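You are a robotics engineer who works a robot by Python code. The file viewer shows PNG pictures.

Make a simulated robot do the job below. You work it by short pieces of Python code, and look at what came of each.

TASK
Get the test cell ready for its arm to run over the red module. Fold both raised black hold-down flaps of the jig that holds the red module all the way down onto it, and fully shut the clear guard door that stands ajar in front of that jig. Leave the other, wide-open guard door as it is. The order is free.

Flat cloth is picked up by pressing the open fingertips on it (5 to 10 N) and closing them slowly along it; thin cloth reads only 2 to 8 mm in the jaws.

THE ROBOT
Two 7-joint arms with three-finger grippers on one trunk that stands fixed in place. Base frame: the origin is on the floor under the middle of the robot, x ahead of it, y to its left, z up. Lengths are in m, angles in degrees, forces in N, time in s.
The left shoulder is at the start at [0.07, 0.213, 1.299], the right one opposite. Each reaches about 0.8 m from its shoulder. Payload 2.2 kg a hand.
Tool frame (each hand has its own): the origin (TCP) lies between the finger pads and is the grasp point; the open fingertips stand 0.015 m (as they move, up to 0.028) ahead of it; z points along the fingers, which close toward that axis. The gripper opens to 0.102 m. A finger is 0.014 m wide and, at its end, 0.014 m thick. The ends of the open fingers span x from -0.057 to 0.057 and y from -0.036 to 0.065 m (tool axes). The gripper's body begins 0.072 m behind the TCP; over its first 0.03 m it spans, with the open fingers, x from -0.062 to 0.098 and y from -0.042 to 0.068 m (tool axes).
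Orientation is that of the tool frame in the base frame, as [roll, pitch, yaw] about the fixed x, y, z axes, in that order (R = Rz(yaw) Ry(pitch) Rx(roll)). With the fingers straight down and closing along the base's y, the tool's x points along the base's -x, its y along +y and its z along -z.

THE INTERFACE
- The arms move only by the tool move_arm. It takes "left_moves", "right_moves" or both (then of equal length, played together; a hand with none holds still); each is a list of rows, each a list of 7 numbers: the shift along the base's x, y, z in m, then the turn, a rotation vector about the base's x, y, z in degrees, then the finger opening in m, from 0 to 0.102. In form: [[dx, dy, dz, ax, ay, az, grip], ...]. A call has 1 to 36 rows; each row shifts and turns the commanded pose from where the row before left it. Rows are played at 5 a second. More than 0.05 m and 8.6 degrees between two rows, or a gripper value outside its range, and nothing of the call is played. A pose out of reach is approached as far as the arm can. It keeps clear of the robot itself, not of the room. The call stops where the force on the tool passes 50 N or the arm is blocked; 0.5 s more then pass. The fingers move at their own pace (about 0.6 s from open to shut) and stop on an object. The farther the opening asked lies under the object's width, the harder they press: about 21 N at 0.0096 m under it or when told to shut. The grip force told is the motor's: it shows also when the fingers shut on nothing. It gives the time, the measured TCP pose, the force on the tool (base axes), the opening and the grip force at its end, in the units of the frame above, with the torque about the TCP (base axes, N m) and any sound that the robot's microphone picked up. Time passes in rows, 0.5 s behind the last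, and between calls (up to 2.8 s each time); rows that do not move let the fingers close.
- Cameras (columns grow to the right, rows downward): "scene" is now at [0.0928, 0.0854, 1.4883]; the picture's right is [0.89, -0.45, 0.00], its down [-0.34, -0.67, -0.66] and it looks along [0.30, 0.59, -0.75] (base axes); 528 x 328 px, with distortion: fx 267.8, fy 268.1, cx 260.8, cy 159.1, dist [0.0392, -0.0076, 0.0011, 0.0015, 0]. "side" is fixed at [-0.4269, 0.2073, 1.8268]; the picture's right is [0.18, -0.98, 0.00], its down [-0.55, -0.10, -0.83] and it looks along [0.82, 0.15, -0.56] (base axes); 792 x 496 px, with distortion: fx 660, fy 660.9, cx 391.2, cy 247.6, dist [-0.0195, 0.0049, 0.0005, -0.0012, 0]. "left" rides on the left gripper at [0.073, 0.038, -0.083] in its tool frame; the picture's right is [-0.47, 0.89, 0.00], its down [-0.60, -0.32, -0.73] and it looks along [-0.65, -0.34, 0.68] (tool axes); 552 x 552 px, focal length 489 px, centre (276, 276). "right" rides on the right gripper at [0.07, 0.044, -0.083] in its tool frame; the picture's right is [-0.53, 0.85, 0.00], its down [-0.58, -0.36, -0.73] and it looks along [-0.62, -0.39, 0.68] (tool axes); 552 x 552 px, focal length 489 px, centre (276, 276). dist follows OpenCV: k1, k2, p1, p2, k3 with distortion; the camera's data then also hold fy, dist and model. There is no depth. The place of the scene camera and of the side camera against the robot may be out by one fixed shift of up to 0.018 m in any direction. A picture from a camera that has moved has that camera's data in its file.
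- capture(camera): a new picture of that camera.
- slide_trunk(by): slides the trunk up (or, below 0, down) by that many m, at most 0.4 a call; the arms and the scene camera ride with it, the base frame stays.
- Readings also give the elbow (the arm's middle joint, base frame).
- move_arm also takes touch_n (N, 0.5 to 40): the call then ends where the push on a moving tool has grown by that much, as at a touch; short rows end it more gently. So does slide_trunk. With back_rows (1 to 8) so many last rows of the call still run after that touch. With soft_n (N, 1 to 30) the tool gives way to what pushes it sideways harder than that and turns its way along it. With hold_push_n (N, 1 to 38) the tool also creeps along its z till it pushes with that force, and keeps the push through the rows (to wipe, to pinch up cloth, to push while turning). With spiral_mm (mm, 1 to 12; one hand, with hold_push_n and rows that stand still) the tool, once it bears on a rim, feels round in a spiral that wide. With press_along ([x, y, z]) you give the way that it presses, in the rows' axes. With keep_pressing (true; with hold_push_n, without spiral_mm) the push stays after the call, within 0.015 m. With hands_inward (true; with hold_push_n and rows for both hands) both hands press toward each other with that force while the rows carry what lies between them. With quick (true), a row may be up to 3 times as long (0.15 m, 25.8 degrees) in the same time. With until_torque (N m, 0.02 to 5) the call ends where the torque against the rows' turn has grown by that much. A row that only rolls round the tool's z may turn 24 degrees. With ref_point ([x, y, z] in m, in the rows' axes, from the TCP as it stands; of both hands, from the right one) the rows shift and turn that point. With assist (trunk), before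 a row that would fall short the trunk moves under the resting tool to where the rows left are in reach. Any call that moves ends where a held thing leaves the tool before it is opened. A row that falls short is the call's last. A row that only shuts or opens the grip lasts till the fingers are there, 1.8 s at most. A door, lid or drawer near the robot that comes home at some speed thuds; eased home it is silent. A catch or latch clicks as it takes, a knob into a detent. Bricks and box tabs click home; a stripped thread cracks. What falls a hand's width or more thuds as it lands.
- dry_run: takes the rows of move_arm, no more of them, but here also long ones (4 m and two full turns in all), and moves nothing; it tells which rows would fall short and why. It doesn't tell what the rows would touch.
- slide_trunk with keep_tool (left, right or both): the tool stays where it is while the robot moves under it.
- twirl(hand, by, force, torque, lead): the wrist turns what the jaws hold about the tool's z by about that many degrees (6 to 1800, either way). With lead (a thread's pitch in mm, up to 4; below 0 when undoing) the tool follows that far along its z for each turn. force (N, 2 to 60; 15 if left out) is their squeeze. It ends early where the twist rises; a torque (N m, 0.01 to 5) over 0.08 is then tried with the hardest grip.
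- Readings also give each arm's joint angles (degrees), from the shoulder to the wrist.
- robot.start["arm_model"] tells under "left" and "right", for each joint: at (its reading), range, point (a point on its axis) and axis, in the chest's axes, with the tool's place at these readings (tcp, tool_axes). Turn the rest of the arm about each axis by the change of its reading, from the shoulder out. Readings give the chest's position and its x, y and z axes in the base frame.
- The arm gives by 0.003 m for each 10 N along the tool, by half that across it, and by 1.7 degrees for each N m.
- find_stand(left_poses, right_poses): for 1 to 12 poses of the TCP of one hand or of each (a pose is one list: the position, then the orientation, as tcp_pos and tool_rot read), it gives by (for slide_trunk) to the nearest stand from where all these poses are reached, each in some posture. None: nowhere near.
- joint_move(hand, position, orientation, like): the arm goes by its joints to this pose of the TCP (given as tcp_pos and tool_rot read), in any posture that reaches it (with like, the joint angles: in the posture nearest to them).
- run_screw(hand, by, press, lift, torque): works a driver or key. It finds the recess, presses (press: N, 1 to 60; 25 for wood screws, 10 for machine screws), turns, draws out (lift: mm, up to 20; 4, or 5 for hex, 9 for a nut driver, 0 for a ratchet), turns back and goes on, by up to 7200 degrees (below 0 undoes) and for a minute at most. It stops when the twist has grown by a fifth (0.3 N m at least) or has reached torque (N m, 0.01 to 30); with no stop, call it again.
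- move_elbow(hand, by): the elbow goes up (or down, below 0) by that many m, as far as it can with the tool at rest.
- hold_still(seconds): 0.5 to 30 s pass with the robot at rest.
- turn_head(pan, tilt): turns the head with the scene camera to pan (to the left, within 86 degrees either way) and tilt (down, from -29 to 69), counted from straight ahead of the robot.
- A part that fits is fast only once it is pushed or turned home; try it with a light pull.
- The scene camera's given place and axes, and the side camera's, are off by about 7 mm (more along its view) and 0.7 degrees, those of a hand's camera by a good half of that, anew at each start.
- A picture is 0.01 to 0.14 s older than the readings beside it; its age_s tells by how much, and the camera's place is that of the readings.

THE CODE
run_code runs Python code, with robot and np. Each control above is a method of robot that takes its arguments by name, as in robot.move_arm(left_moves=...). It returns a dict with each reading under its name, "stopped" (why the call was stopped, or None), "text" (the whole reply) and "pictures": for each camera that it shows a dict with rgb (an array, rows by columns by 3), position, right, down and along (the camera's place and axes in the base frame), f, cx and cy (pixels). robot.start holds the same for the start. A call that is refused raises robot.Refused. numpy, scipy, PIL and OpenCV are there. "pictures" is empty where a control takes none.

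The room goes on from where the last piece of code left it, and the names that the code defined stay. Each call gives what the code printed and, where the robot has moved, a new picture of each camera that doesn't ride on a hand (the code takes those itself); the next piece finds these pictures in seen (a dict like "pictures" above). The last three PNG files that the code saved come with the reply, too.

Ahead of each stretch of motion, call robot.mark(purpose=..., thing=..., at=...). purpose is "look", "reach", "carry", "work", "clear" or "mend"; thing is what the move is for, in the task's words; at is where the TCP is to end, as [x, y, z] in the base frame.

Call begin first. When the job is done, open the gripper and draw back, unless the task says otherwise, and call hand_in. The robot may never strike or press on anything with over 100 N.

Request:
begin()

```text
The code runs in /workdir/runs/start0.
t: 0.0
left_tcp_pos: [0.2952, 0.3509, 1.4831]
left_tool_rot: [-179.8, 0.2, -179.9]
left_contact_force: [0.0, 0.7, -1.1]
left_ft_torque: [0.0, -0.01, -0.01]
left_width: 0.1
left_gripper_force: 0.0
left_joint angles: [9.8, 146.7, 15.3, 81.3, 148.2, -115.2, 8.7]
left_elbow: [0.054, 0.3731, 1.5574]
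right_tcp_pos: [0.4134, 0.0043, 1.4326]
right_tool_rot: [180.0, 0.1, -180.0]
right_contact_force: [0.2, 0.1, 0.5]
right_ft_torque: [0.01, -0.01, -0.02]
right_width: 0.0994
right_gripper_force: 0.0
right_joint angles: [134.3, 4.1, -88.0, 58.6, -52.1, 115.2, -115.9]
right_elbow: [0.2851, -0.206, 1.5091]
trunk travel left (down, up): [-0.837, 0.103]
chest position: [-0.0004, -0.0006, 1.2984]
chest axes: [[1.0, 0.0, 0.0], [0.0, 1.0, 0.0], [0.0, 0.0, 1.0]]
head pan, tilt: [63.3, 48.6]
at 0 s; pictures: scene, side
```

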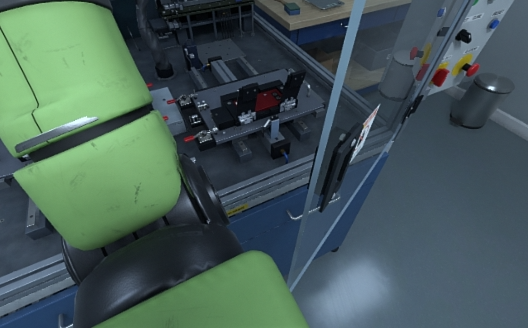

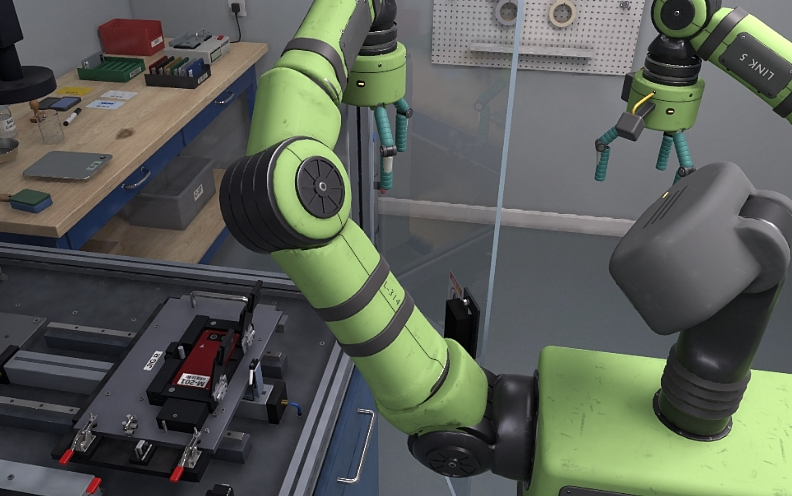

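```python
import cv2, json
from PIL import Image
print(robot.start.keys())
print(robot.start['text'])
print(json.dumps(robot.start['arm_model'],default=lambda o:o.tolist()))
P={}
for c in ['scene','side','left','right']:
    r=robot.capture(camera=c)
    p=r['pictures'][c]
    P[c]=p
    print(c,{k:v for k,v in p.items() if k!='rgb'})
def save(p,name,box=None,s=2):
    im=p['rgb'] if isinstance(p,dict) else p
    im=np.array(im,dtype=np.uint8)
    if box is not None:
        im=im[box[1]:box[3],box[0]:box[2]]
    im=cv2.resize(im,None,fx=s,fy=s,interpolation=cv2.INTER_CUBIC)
    Image.fromarray(im).save(name)
save(P['scene'],'scene0.png',s=3)
save(P['left'],'left0.png',s=2)
save(P['right'],'right0.png',s=2)
```

```text
dict_keys(['stopped', 'text', 't', 'left_tcp_pos', 'left_tool_rot', 'left_contact_force', 'left_ft_torque', 'left_width', 'left_gripper_force', 'left_joint angles', 'left_elbow', 'right_tcp_pos', 'right_tool_rot', 'right_contact_force', 'right_ft_torque', 'right_width', 'right_gripper_force', 'right_joint angles', 'right_elbow', 'trunk travel left (down, up)', 'chest position', 'chest axes', 'head pan, tilt', 'pictures', 'arm_model'])
t: 0.0
left_tcp_pos: [0.2952, 0.3509, 1.4831]
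left_tool_rot: [-179.8, 0.2, -179.9]
left_contact_force: [0.0, 0.7, -1.1]
left_ft_torque: [0.0, -0.01, -0.01]
left_width: 0.1
left_gripper_force: 0.0
left_joint angles: [9.8, 146.7, 15.3, 81.3, 148.2, -115.2, 8.7]
left_elbow: [0.054, 0.3731, 1.5574]
right_tcp_pos: [0.4134, 0.0043, 1.4326]
right_tool_rot: [180.0, 0.1, -180.0]
right_contact_force: [0.2, 0.1, 0.5]
right_ft_torque: [0.01, -0.01, -0.02]
right_width: 0.0994
right_gripper_force: 0.0
right_joint angles: [134.3, 4.1, -88.0, 58.6, -52.1, 115.2, -115.9]
right_elbow: [0.2851, -0.206, 1.5091]
trunk travel left (down, up): [-0.837, 0.103]
chest position: [-0.0004, -0.0006, 1.2984]
chest axes: [[1.0, 0.0, 0.0], [0.0, 1.0, 0.0], [0.0, 0.0, 1.0]]
head pan, tilt: [63.3, 48.6]
{"left": {"at": [9.79, 146.68, 15.34, 81.3, 148.16, -115.17, 8.7], "range": [[-66.0, 170.0], [-23.0, 147.0], [-147.0, 147.0], [2.0, 144.0], [-164.0, 164.0], [-115.0, 115.0], [-172.0, 172.0]], "point": [[0.07, 0.1462, 0.0], [0.07, 0.2132, 0.0], [0.0572, 0.263, 0.0745], [0.0538, 0.3726, 0.2572], [0.1253, 0.3771, 0.3174], [0.2945, 0.3514, 0.3984], [0.2947, 0.3514, 0.3434]], "axis": [[0.0, -1.0, 0.0], [0.9854, 0.0, 0.17], [0.142, -0.5493, -0.8234], [0.3508, 0.8058, -0.4771], [-0.8935, 0.1355, -0.4282], [-0.1501, -0.9887, 0.0005], [-0.0031, 0.0009, 1.0]], "slides": [false, false, false, false, false, false, false], "tcp": [0.2952, 0.3512, 0.1849], "tool_axes": [[-1.0, -0.0012, -0.0031], [-0.0012, 1.0, -0.0009], [0.0031, -0.0009, -1.0]]}, "right": {"at": [134.35, 4.14, -88.01, 58.61, -52.08, 115.16, -115.9], "range": [[-66.0, 170.0], [-23.0, 147.0], [-147.0, 147.0], [2.0, 144.0], [-164.0, 164.0], [-115.0, 115.0], [-172.0, 172.0]], "point": [[0.07, -0.1463, 0.0], [0.07, -0.2133, 0.0], [0.1346, -0.2198, 0.0631], [0.286, -0.2065, 0.2124], [0.3382, -0.1507, 0.2665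], [0.413, 0.0032, 0.3474], [0.4131, 0.0034, 0.2924]], "axis": [[0.0, -1.0, 0.0], [0.6989, 0.0, -0.7152], [0.7133, -0.0723, 0.6971], [-0.7003, -0.0346, 0.713], [0.395, 0.8132, 0.4274], [-0.8995, 0.437, -0.0004], [0.0014, 0.002, -1.0]], "slides": [false, false, false, false, false, false, false], "tcp": [0.4133, 0.0037, 0.1339], "tool_axes": [[-1.0, 0.0003, -0.0014], [0.0003, 1.0, 0.002], [0.0014, 0.002, -1.0]]}}
scene {'position': array([0.0928, 0.0854, 1.4883]), 'right': array([ 0.8937, -0.4486,  0.    ]), 'down': array([-0.3368, -0.6709, -0.6607]), 'along': array([ 0.2964,  0.5904, -0.7507]), 'f': 267.8, 'cx': 260.8, 'cy': 159.1, 'fy': 268.1, 'dist': array([ 0.0392, -0.0076,  0.0011,  0.0015,  0.    ]), 'model': 'radial', 'age_s': 0.036}
side {'position': array([-0.4269,  0.2073,  1.8268]), 'right': array([ 0.1766, -0.9843,  0.    ]), 'down': array([-0.5481, -0.0983, -0.8306]), 'along': array([ 0.8176,  0.1467, -0.5569]), 'f': 660.0, 'cx': 391.2, 'cy': 247.6, 'fy': 660.9, 'dist': array([-0.0195,  0.0049,  0.0005, -0.0012,  0.    ]), 'model': 'radial', 'age_s': 0.036}
left {'position': array([0.2215, 0.3887, 1.5659]), 'right': array([4.639e-01, 8.859e-01, 6.000e-04]), 'down': array([ 0.6019, -0.3157,  0.7335]), 'along': array([ 0.65  , -0.3399, -0.6797]), 'f': 489.1, 'cx': 276.0, 'cy': 276.0, 'age_s': 0.015}
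right {'position': array([0.3438, 0.0478, 1.5177]), 'right': array([0.5343, 0.8453, 0.0026]), 'down': array([ 0.575 , -0.3657,  0.7319]), 'along': array([ 0.6197, -0.3896, -0.6814]), 'f': 489.1, 'cx': 276.0, 'cy': 276.0, 'age_s': 0.034}
at 0 s; pictures: scene0.png, left0.png, right0.png
```

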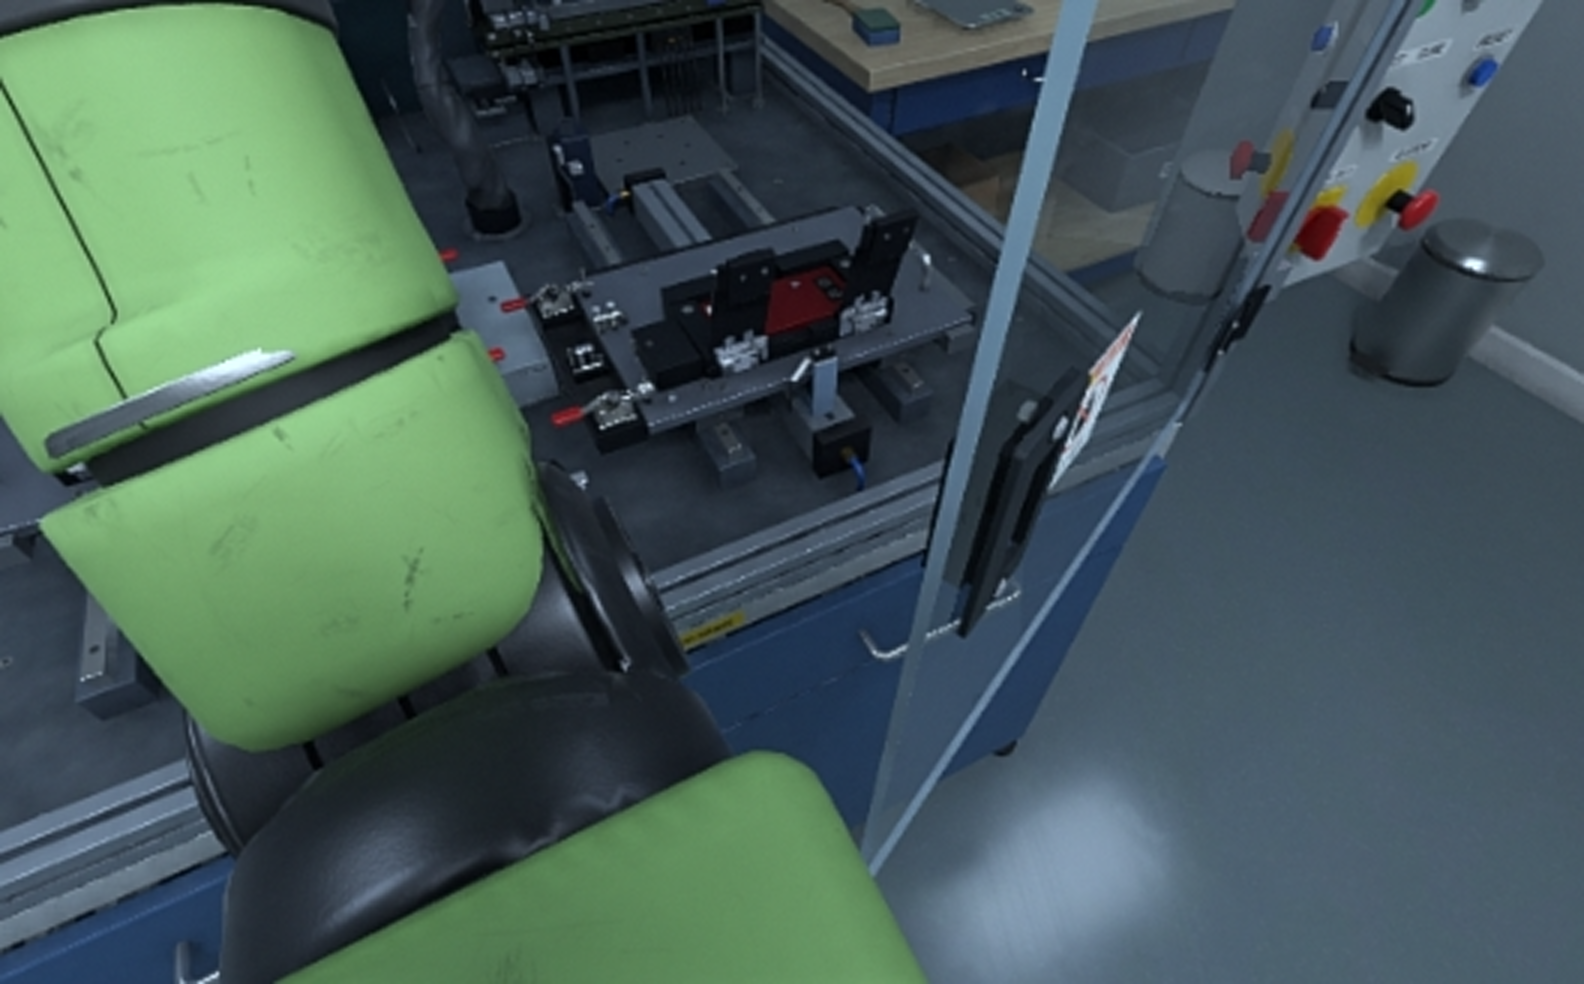

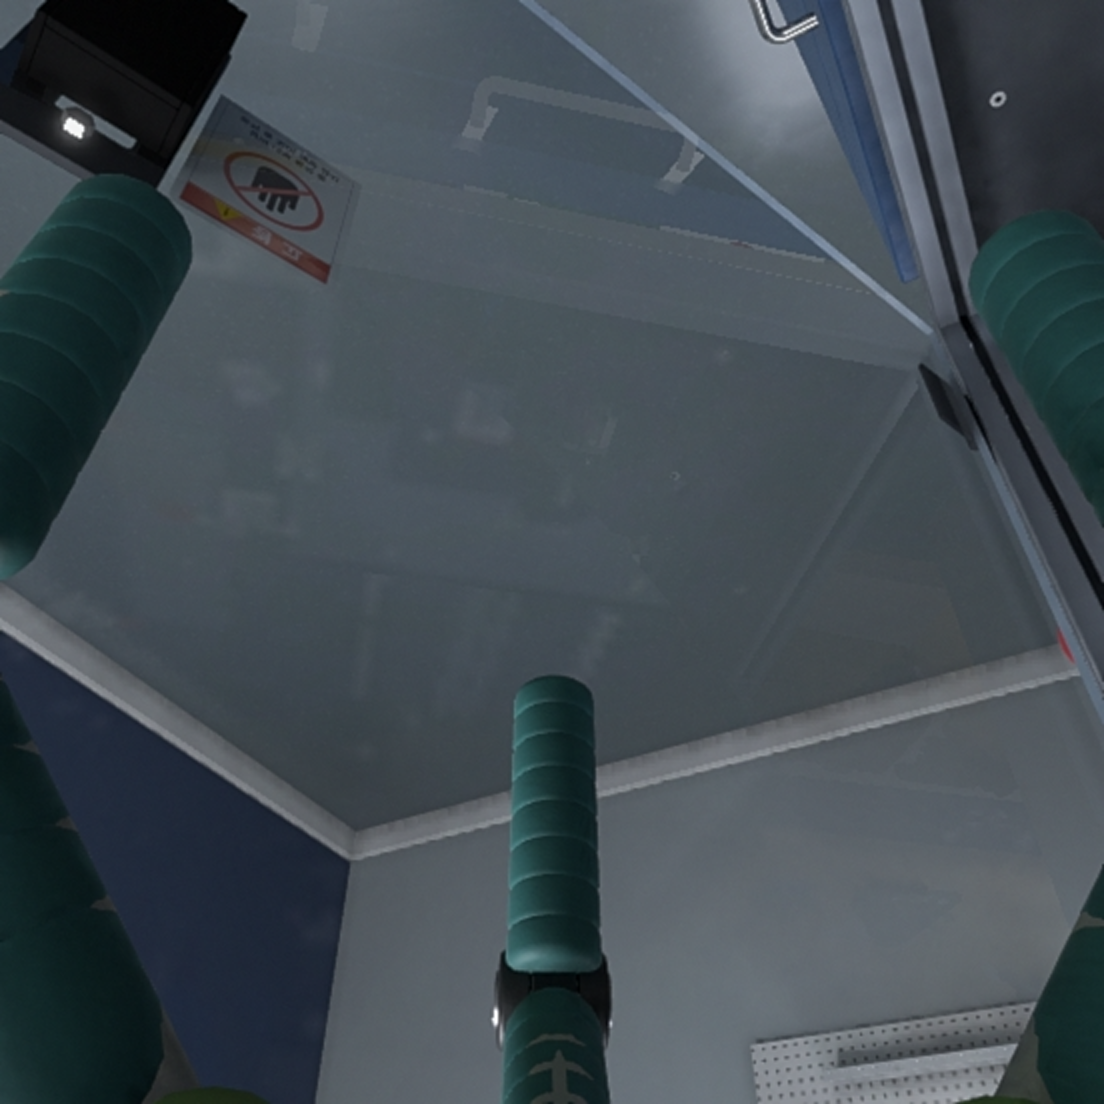

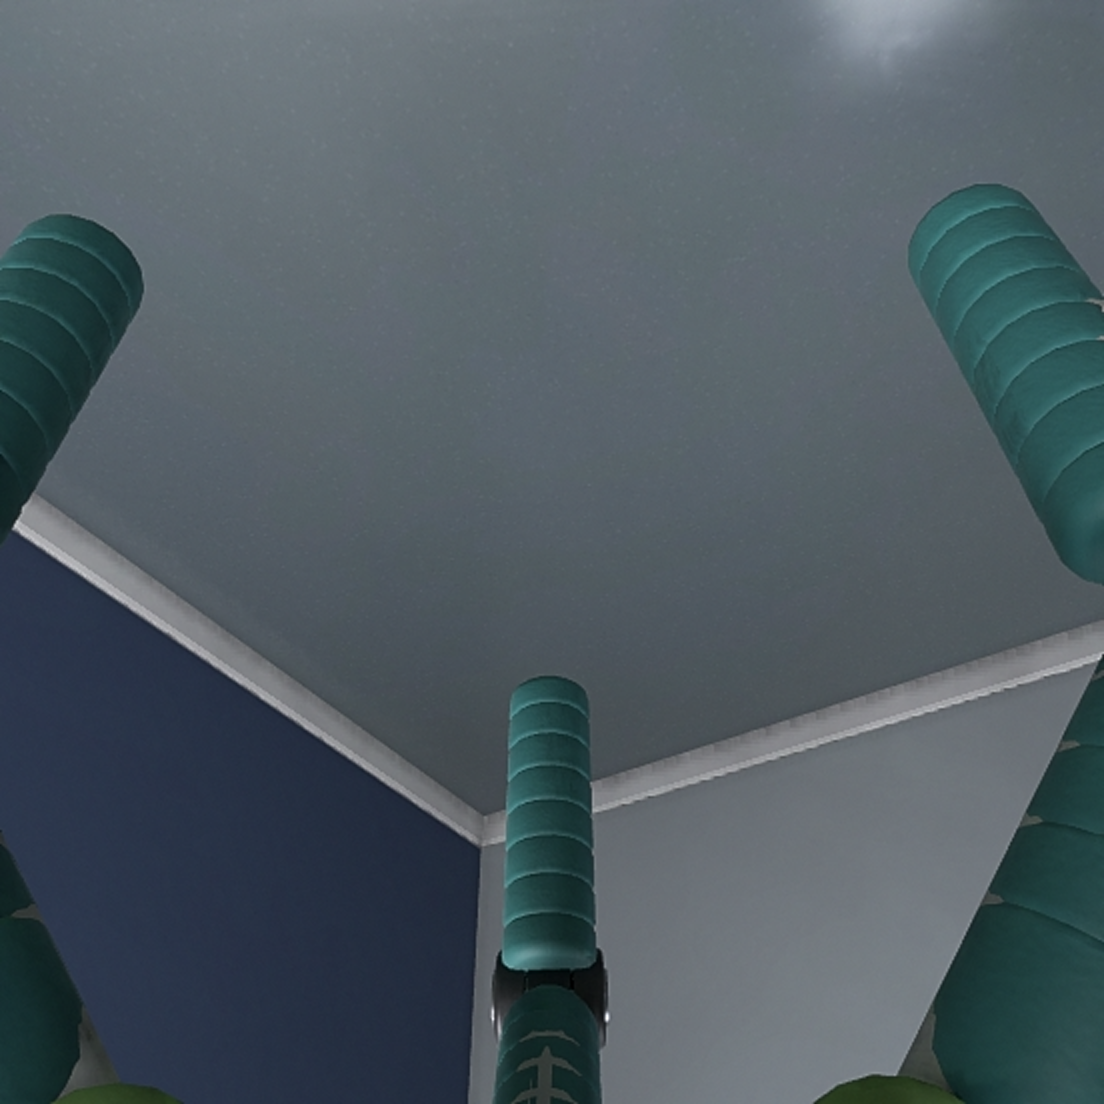

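```python
def avg(c,n=6):
    ps=[robot.capture(camera=c)['pictures'][c] for i in range(n)]
    p=dict(ps[0]); p['rgb']=np.mean([q['rgb'].astype(float) for q in ps],0)
    return p
def save(p,name,box=None,s=2,g=1.0,grid=None):
    im=p['rgb'] if isinstance(p,dict) else p
    im=np.clip(255*(np.array(im,float)/255)**g,0,255).astype(np.uint8)
    if box is None: box=(0,0,im.shape[1],im.shape[0])
    im=im[box[1]:box[3],box[0]:box[2]]
    im=cv2.resize(im,None,fx=s,fy=s,interpolation=cv2.INTER_CUBIC)
    if grid:
        for x in range((box[0]//grid+1)*grid,box[2],grid):
            X=int((x-box[0]+0.5)*s); cv2.line(im,(X,0),(X,10),(255,255,0),1); cv2.putText(im,str(x),(X-12,24),0,0.4,(255,255,0),1)
        for y in range((box[1]//grid+1)*grid,box[3],grid):
            Y=int((y-box[1]+0.5)*s); cv2.line(im,(0,Y),(10,Y),(255,255,0),1); cv2.putText(im,str(y),(12,Y+4),0,0.4,(255,255,0),1)
    Image.fromarray(im).save(name)
S0=avg('scene'); D0=avg('side'); L0=avg('left')
save(D0,'side0.png',s=2,g=0.7,grid=50)
save(D0,'side0z.png',box=(130,270,310,470),s=6,g=0.6,grid=10)
save(S0,'scene0z.png',box=(200,55,340,165),s=10,g=0.6,grid=10)
```

```text
at 0 s; pictures: side0.png, side0z.png, scene0z.png
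```

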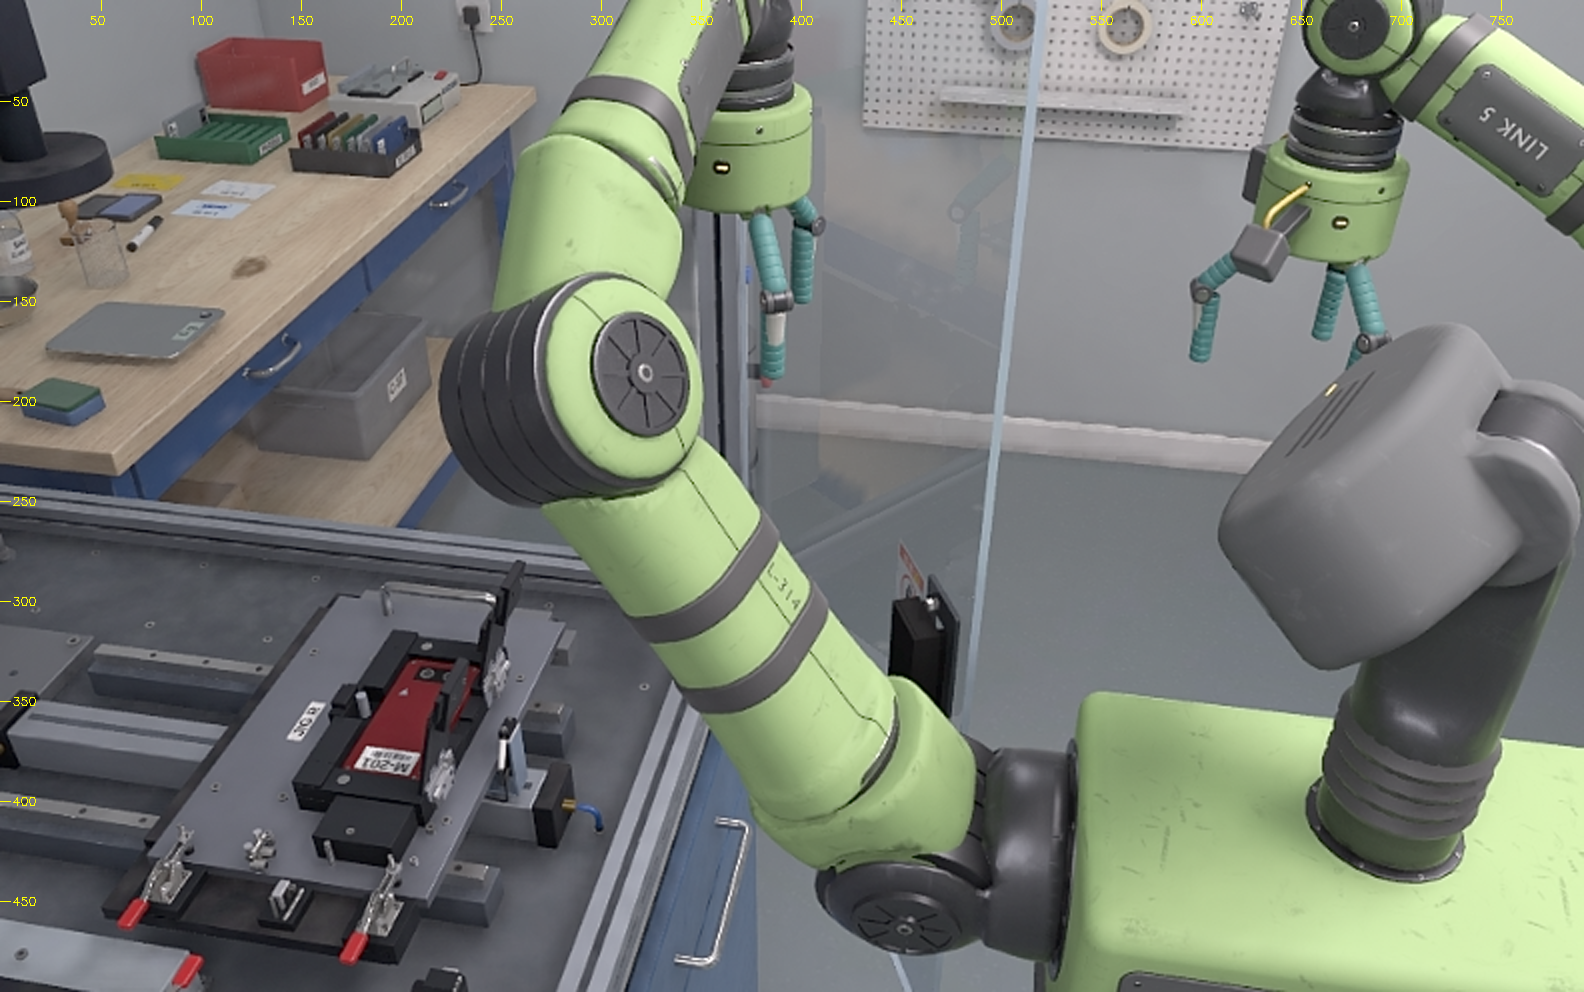

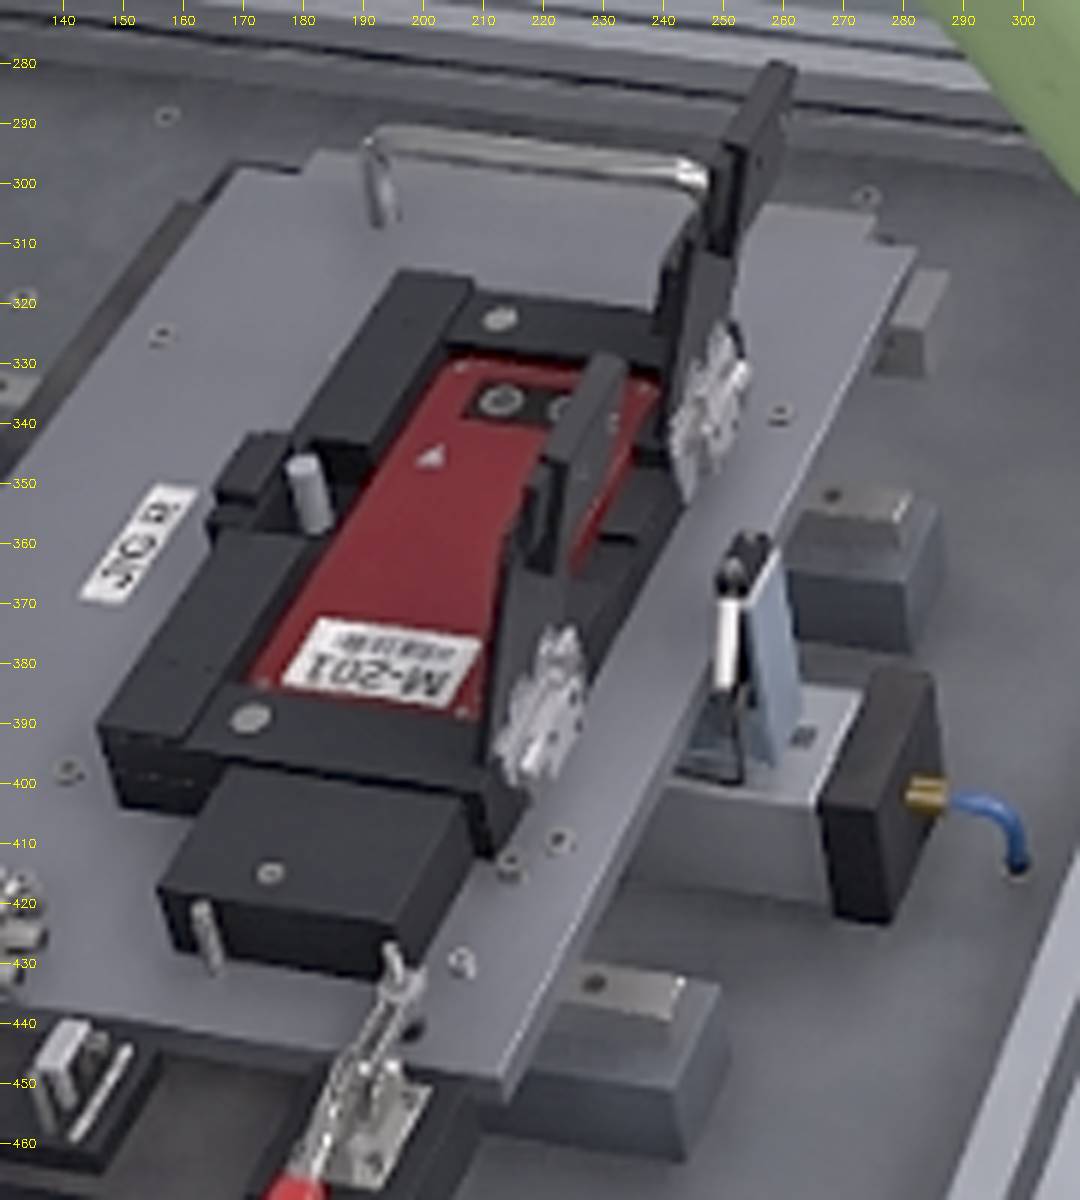

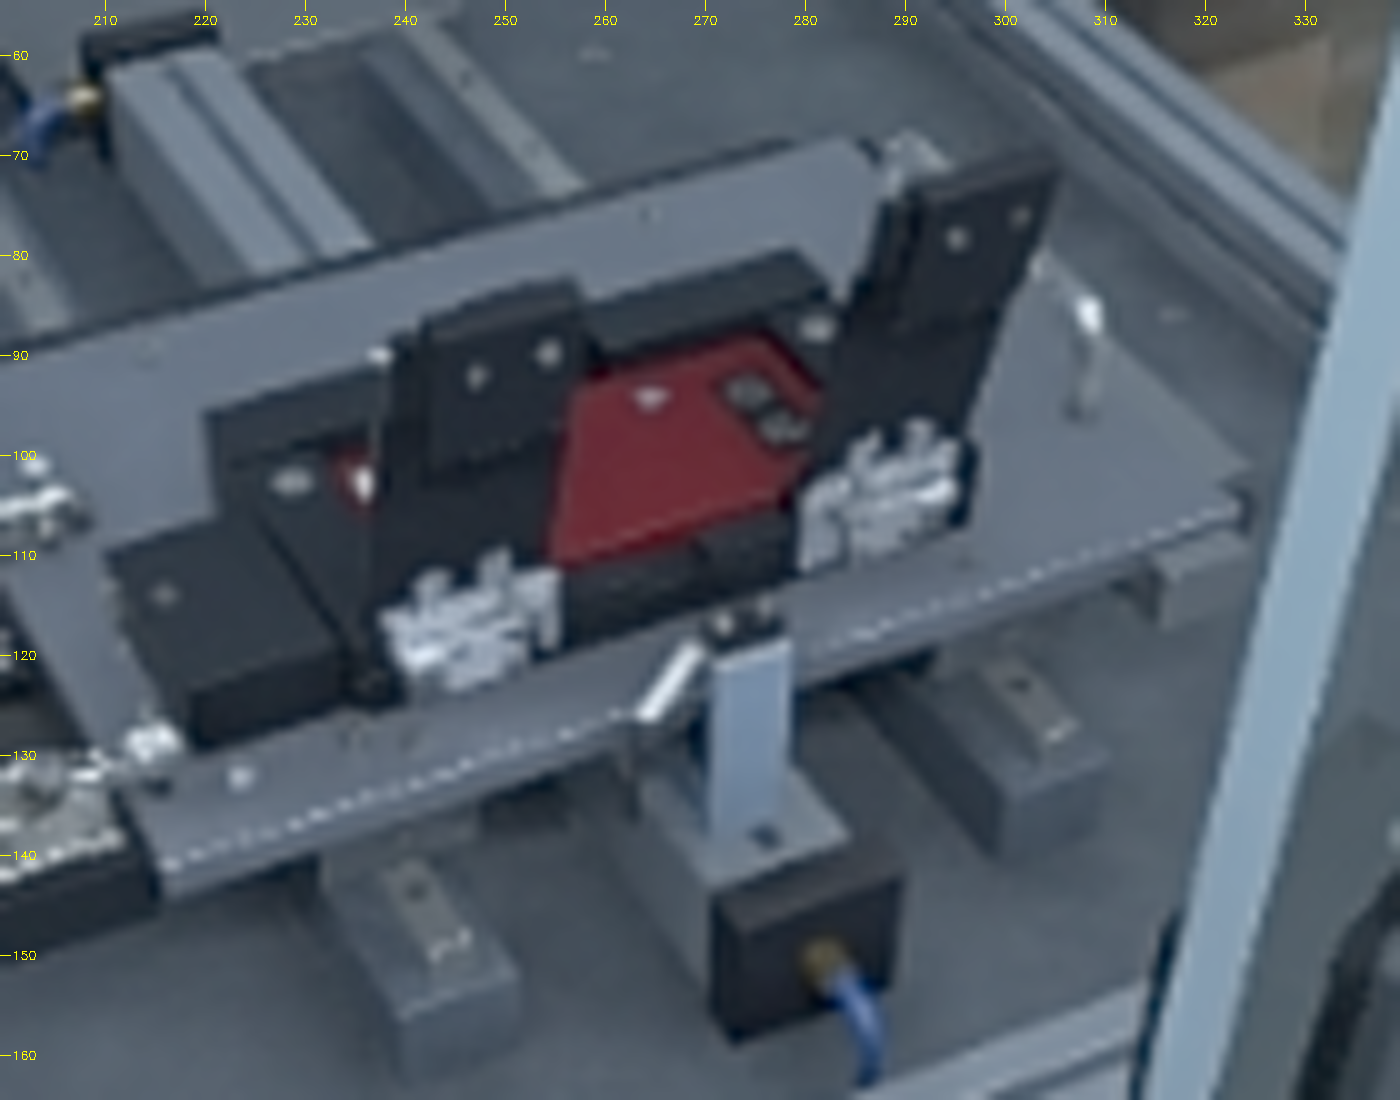

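```python
from scipy.spatial.transform import Rotation as Rot
np.set_printoptions(precision=4,suppress=True)
def KD(p):
    K=np.array([[p['f'],0,p['cx']],[0,p.get('fy',p['f']),p['cy']],[0,0,1.]])
    d=np.array(p.get('dist',np.zeros(5)),float)
    return K,d
def Rc(p):
    M=np.array([p['right'],p['down'],p['along']],float).T
    U,s,V=np.linalg.svd(M); return U@V
def ray(p,uv):
    K,d=KD(p)
    n=cv2.undistortPoints(np.array([[uv]],float),K,d)[0,0]
    v=Rc(p)@np.array([n[0],n[1],1.]); return np.array(p['position'],float),v/np.linalg.norm(v)
def proj(p,X):
    K,d=KD(p); X=np.atleast_2d(np.array(X,float))
    Y=(X-np.array(p['position']))@Rc(p)
    return cv2.projectPoints(Y,np.zeros(3),np.zeros(3),K,d)[0][:,0]
def tri(*obs):
    A=np.zeros((3,3));b=np.zeros(3);rs=[]
    for p,uv in obs:
        o,v=ray(p,uv);M=np.eye(3)-np.outer(v,v);A+=M;b+=M@o;rs.append((o,M))
    X=np.linalg.solve(A,b)
    return X,[round(float(np.linalg.norm(M@(X-o))),4) for o,M in rs]
def onpl(p,uv,ax,val):
    o,v=ray(p,uv); return o+v*(val-o[ax])/v[ax]
sz=lambda X,Y:(200+X/10-.5,55+Y/10-.5)
dz=lambda X,Y:(130+X/6-.5,270+Y/6-.5)
F={'tri':((650,397),(432,456)),'lens':((745,390),(502,400)),'magN':((291,481),(251,717)),'magF':((817,328),(500,318)),
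'screw':((165,594),(270,873)),'brass':((822,957),(915,793)),'plateC':((165,868),(505,1080)),
'N_top_lo':((432,335),(567,461)),'N_top_hi':((580,295),(622,357)),'F_top_lo':((925,198),(745,146)),'F_top_hi':((1060,163),(797,66)),
'N_topb_lo':((423,317),(545,457)),'N_topb_hi':((570,277),(597,352)),
'nestNL':((207,415),(98,728)),'nestFL':((797,249),(402,268)),'post':((790,640),(778,555)),'hingeN':((475,635),(548,720)),'hingeF':((880,510),(718,415)),'handle':((1088,310),(695,172))}
for k,(a,b) in F.items():
    print(k,*tri((S0,sz(*a)),(D0,dz(*b))))
save(S0,'scene0d.png',box=(270,60,440,300),s=5,g=0.7,grid=10)
save(D0,'side0d.png',box=(330,230,540,496),s=4,g=0.7,grid=10)
```

```text
tri [0.4261 0.7239 0.9818] [0.0009, 0.0009]
lens [0.4541 0.7122 0.9828] [0.001, 0.001]
magN [0.3041 0.7248 0.9899] [0.0006, 0.0006]
magF [0.4881 0.7266 0.9866] [0.0013, 0.0013]
screw [0.2521 0.6948 0.9873] [0.0004, 0.0004]
brass [0.4095 0.5703 0.8764] [0.0001, 0.0001]
plateC [0.2191 0.617  0.958 ] [0.0009, 0.0009]
N_top_lo [0.3065 0.6123 1.1064] [0.0019, 0.0019]
N_top_hi [0.3477 0.6126 1.1065] [0.0009, 0.0009]
F_top_lo [0.4486 0.6139 1.1041] [0.002, 0.002]
F_top_hi [0.4889 0.6118 1.1045] [0.002, 0.002]
N_topb_lo [0.3068 0.6185 1.1072] [0.0024, 0.0024]
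N_topb_hi [0.3485 0.6202 1.1068] [0.0012, 0.0012]
nestNL [0.2928 0.7667 0.99  ] [0.0012, 0.0012]
nestFL [0.5032 0.7669 0.9891] [0.0009, 0.0009]
post [0.4114 0.6059 0.9748] [0.002, 0.002]
hingeN [0.3287 0.6462 0.9788] [0.0011, 0.0011]
hingeF [0.4643 0.6441 0.9785] [0.0012, 0.0012]
handle [0.566  0.6881 0.9924] [0.0015, 0.0015]
at 0 s; pictures: scene0d.png, side0d.png
```

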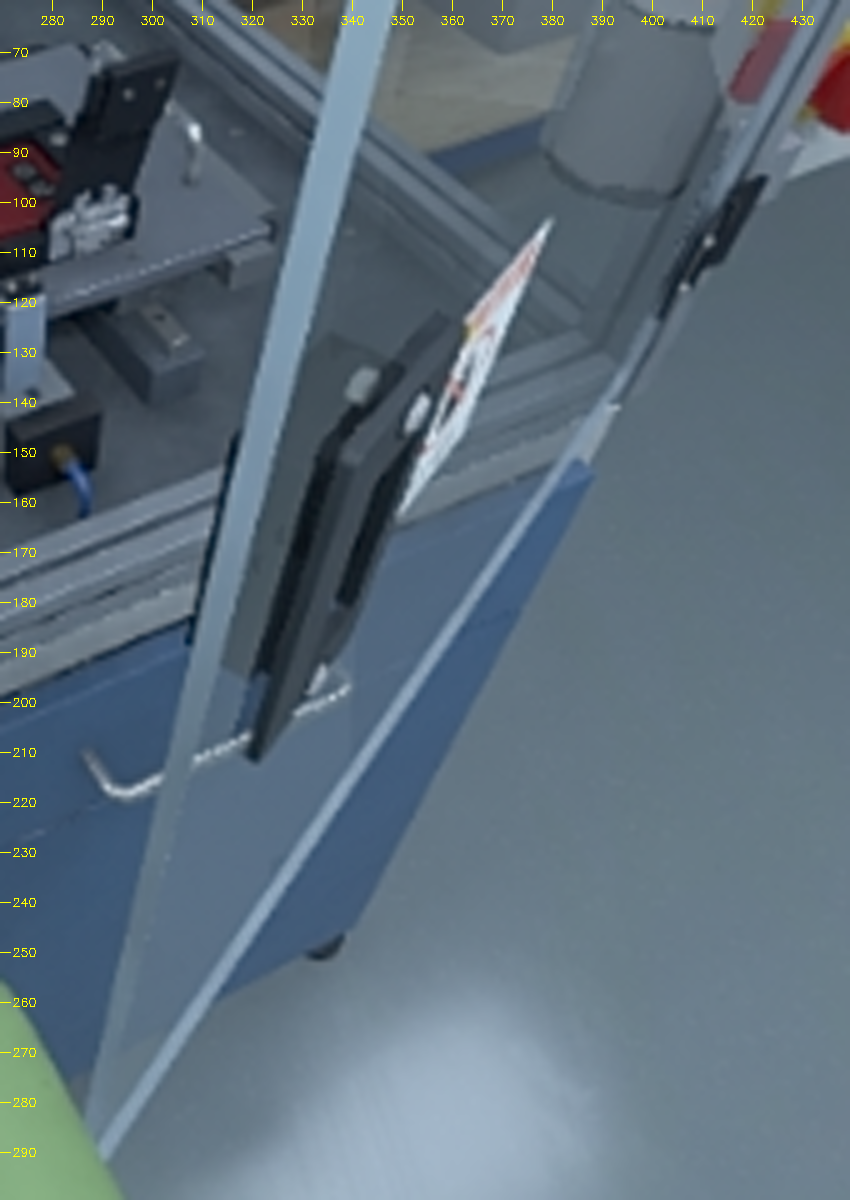

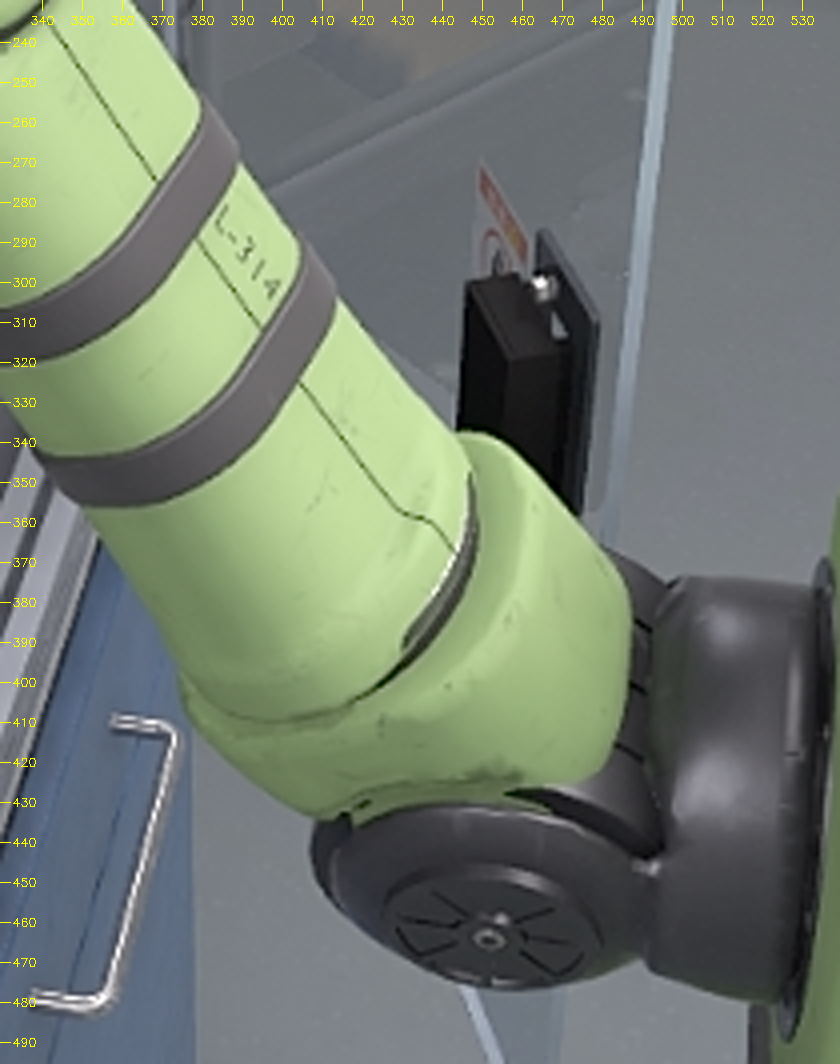

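```python
sd=lambda X,Y:(270+X/5-.5,60+Y/5-.5)
dd=lambda X,Y:(330+X/4-.5,230+Y/4-.5)
l2=lambda X,Y:(X/2-.5,Y/2-.5)
s3=lambda X,Y:(X/3-.5,Y/3-.5)
print('label top far',*tri((S0,sd(552,217)),(D0,dd(481,162)),(L0,l2(327,283))))
print('handle top far',*tri((S0,sd(449,315)),(D0,dd(543,230))))
print('handle top near',*tri((S0,sd(348,462)),(D0,dd(594,322))))
print('door bottom hinge corner',*tri((S0,sd(612,408)),(L0,l2(930,330))))
print('hinge top',*tri((S0,sd(755,178)),(L0,l2(982,440))))
print('drawer handle',*tri((S0,sd(120,795)),(D0,dd(103,1000))),*tri((S0,sd(350,688)),(D0,dd(176,730)),(L0,l2(775,38))))
# free edge: vertical line
for uv in [sd(370,0),sd(255,450),sd(200,700),sd(95,1150)]:
    o,v=ray(S0,uv); print('S',np.degrees(np.arctan2(v[1],v[0])))
for uv in [l2(1040,0),l2(1005,380),dd(667,0),dd(615,500)]:
    o,v=ray(D0,uv); print('D',np.degrees(np.arctan2(v[1],v[0])))
def vert(*obs):
    A=np.zeros((2,2));b=np.zeros(2)
    for p,uv in obs:
        o,v=ray(p,uv);v=v[:2]/np.linalg.norm(v[:2]);M=np.eye(2)-np.outer(v,v);A+=M;b+=M@o[:2]
    return np.linalg.solve(A,b)
E=vert((S0,sd(255,450)),(D0,dd(667,0)));print('edge',E)
print('bottom',onpl(S0,sd(97,1165),0,E[0]))
for z in [0.84,0.86,0.88,0.9]:
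    print(z,onpl(S0,sd(110,1150),2,z),onpl(S0,sd(400,720),2,z),onpl(S0,sd(612,408),2,z),onpl(L0,l2(525,0),2,z),onpl(L0,l2(930,330),2,z),onpl(D0,dd(480,1025),2,z))
```

```text
label top far [0.3331 0.2542 1.2912] [0.0025, 0.0097, 0.0081]
handle top far [0.2849 0.2348 1.2941] [0.0031, 0.0031]
handle top near [0.2457 0.2147 1.2874] [0.0019, 0.0019]
door bottom hinge corner [0.7768 0.4542 0.8641] [0.0149, 0.0149]
hinge top [0.7575 0.4457 1.0463] [0.0023, 0.0023]
drawer handle [0.3812 0.4238 0.7099] [0.0018, 0.0018] [0.5661 0.419  0.711 ] [0.0041, 0.0067, 0.0107]
S 45.274383493911145
S 45.426698230344506
S 45.04218999564314
S 44.53320887377768
D -0.4653692212636054
D -0.6485629281881661
D -0.49633690863869934
D -0.5100493397496595
edge [0.2075 0.2018]
bottom [0.2075 0.1954 0.9354]
0.84 [0.2357 0.217  0.84  ] [0.4964 0.3363 0.84  ] [0.7824 0.4689 0.84  ] [0.4181 0.2648 0.84  ] [0.8144 0.4517 0.84  ] [0.3047 0.2348 0.84  ]
0.86 [0.2312 0.213  0.86  ] [0.4839 0.3286 0.86  ] [0.7611 0.457  0.86  ] [0.4127 0.2682 0.86  ] [0.7981 0.45   0.86  ] [0.2899 0.2342 0.86  ]
0.88 [0.2268 0.2089 0.88  ] [0.4715 0.3209 0.88  ] [0.7399 0.4452 0.88  ] [0.4073 0.2716 0.88  ] [0.7817 0.4482 0.88  ] [0.2751 0.2337 0.88  ]
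0.9 [0.2224 0.2049 0.9   ] [0.459  0.3131 0.9   ] [0.7186 0.4334 0.9   ] [0.4019 0.275  0.9   ] [0.7654 0.4465 0.9   ] [0.2602 0.2331 0.9   ]
at 0 s; pictures: none, as the robot has not moved
```

```python
AM=robot.start['arm_model']
def fk(hand,q,chest=np.array([0,0,1.2984])):
    m=AM[hand]; R=np.eye(3); t=np.zeros(3); pts=[]
    for i in range(7):
        a=np.array(m['axis'][i],float);a/=np.linalg.norm(a);p=np.array(m['point'][i],float)
        pts.append(R@p+t+chest)
        Ri=Rot.from_rotvec(a*np.radians(q[i]-m['at'][i])).as_matrix()
        t=R@(p-Ri@p)+t; R=R@Ri
    return R@np.array(m['tcp'])+t+chest, R@np.array(m['tool_axes']).T, np.array(pts)
print(fk('left',[0,0,0,0,0,0,0]))
def RR(rpy): return Rot.from_euler('xyz',rpy,degrees=True)
def ori(tilt,yaw,roll=0):
    return Rot.from_euler('z',yaw,degrees=True)*Rot.from_euler('x',tilt,degrees=True)*RR([180,0,180])*Rot.from_euler('z',roll,degrees=True)
st=robot.start
def cur(h): return np.array(st[h+'_tcp_pos']),RR(st[h+'_tool_rot'])
p0,R0=cur('left')
R1=ori(35,-15)
p1=np.array([0.325,0.57,1.11])
row=list(p1-p0)+list((R1*R0.inv()).as_rotvec(degrees=True))+[0]
r=robot.dry_run(left_moves=[row,[0,0.16,-0.085,0,0,0,0],[0.14,-0.16,0.085,0,0,0,0],[0,0.16,-0.085,0,0,0,0]])
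print(r)
save(D0,'a.png',box=(200,270,270,410),s=10,g=0.5,grid=10)
```

```text
(array([0.07  , 0.2131, 0.5049]), array([[-1.    , -0.0001,  0.    ],
       [-0.0001,  1.    ,  0.0001],
       [-0.    ,  0.0001, -1.    ]]), array([[0.07  , 0.1462, 1.2984],
       [0.07  , 0.2132, 1.2984],
       [0.07  , 0.2131, 1.2079],
       [0.0988, 0.2131, 0.9967],
       [0.07  , 0.2132, 0.9077],
       [0.07  , 0.2131, 0.7184],
       [0.07  , 0.2132, 0.6634]]))
{'stopped': None, 'text': 'every row is in reach', 'every row is in reach': '', 'pictures': {}}
at 0 s; pictures: scene, side, a.png
```

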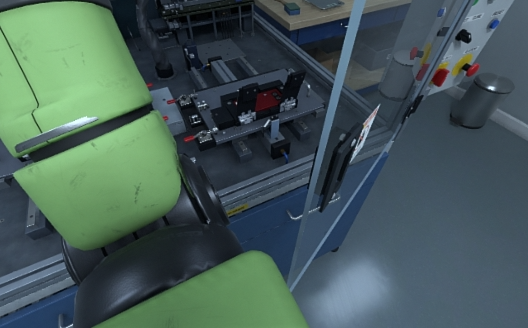

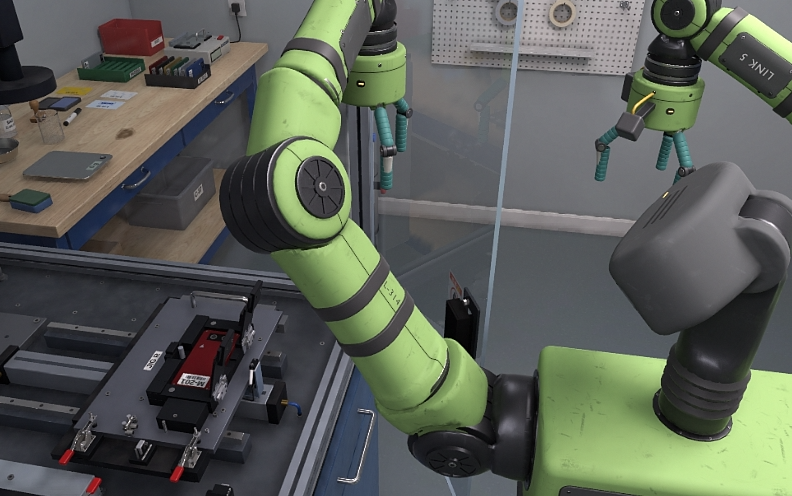

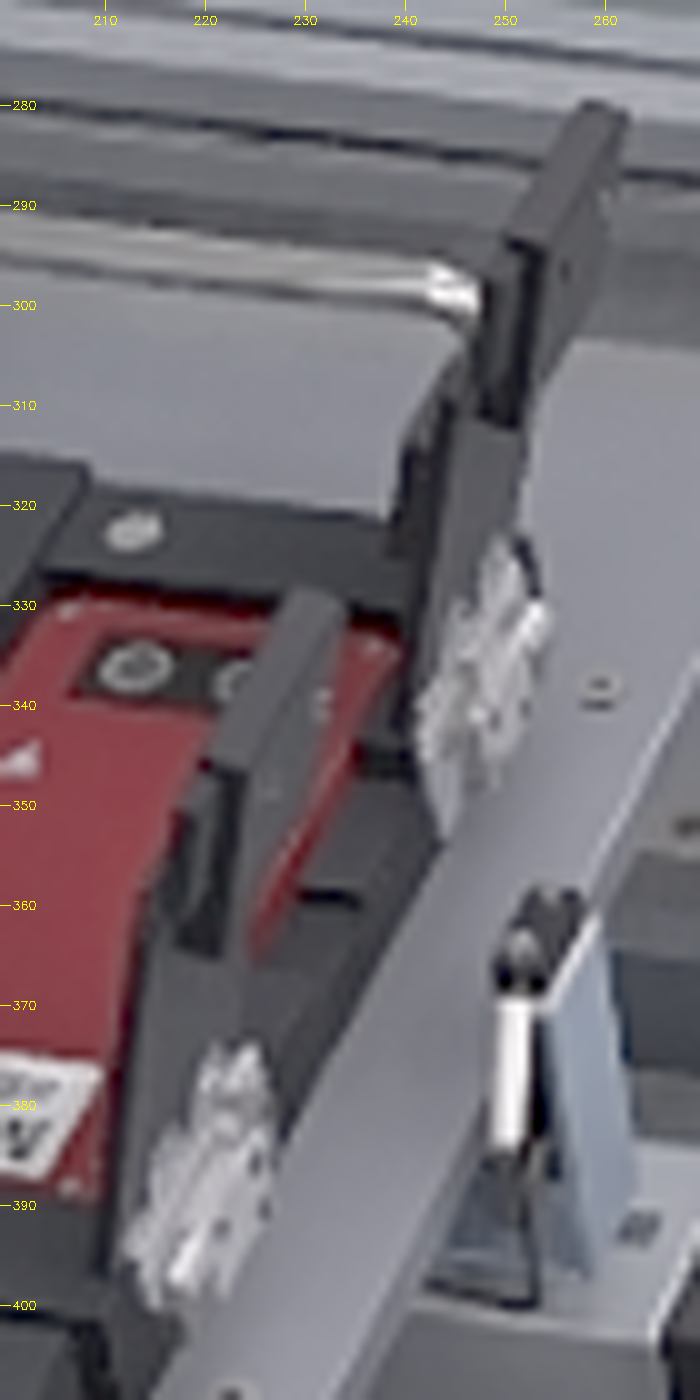

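```python
robot.mark(purpose="look",thing="test cell's arm and the space over the jig",at=[0.2952,0.3509,1.4831])
st=robot.turn_head(pan=70,tilt=22)
print(st['text'])
S1=avg('scene')
save(S1,'scene1.png',s=3,g=0.7,grid=20)
```

```text
t: 1.3
left_tcp_pos: [0.2953, 0.3509, 1.4831]
left_tool_rot: [-179.8, 0.2, -179.9]
left_contact_force: [0.3, 0.3, -0.9]
left_ft_torque: [0.0, -0.01, -0.01]
left_width: 0.1
left_gripper_force: 0.0
left_joint angles: [9.8, 146.7, 15.3, 81.3, 148.2, -115.2, 8.7]
left_elbow: [0.054, 0.3731, 1.5574]
right_tcp_pos: [0.4135, 0.0042, 1.4326]
right_tool_rot: [180.0, 0.1, -180.0]
right_contact_force: [-0.2, -0.8, -0.4]
right_ft_torque: [0.01, -0.02, 0.01]
right_width: 0.0994
right_gripper_force: 0.3
right_joint angles: [134.3, 4.1, -88.0, 58.6, -52.1, 115.2, -115.9]
right_elbow: [0.2851, -0.206, 1.5091]
trunk travel left (down, up): [-0.837, 0.103]
chest position: [-0.0004, -0.0006, 1.2984]
chest axes: [[1.0, 0.0, 0.0], [0.0, 1.0, 0.0], [0.0, 0.0, 1.0]]
head pan, tilt: [70.1, 22.0]
at 1 s; pictures: scene, side, scene1.png
```

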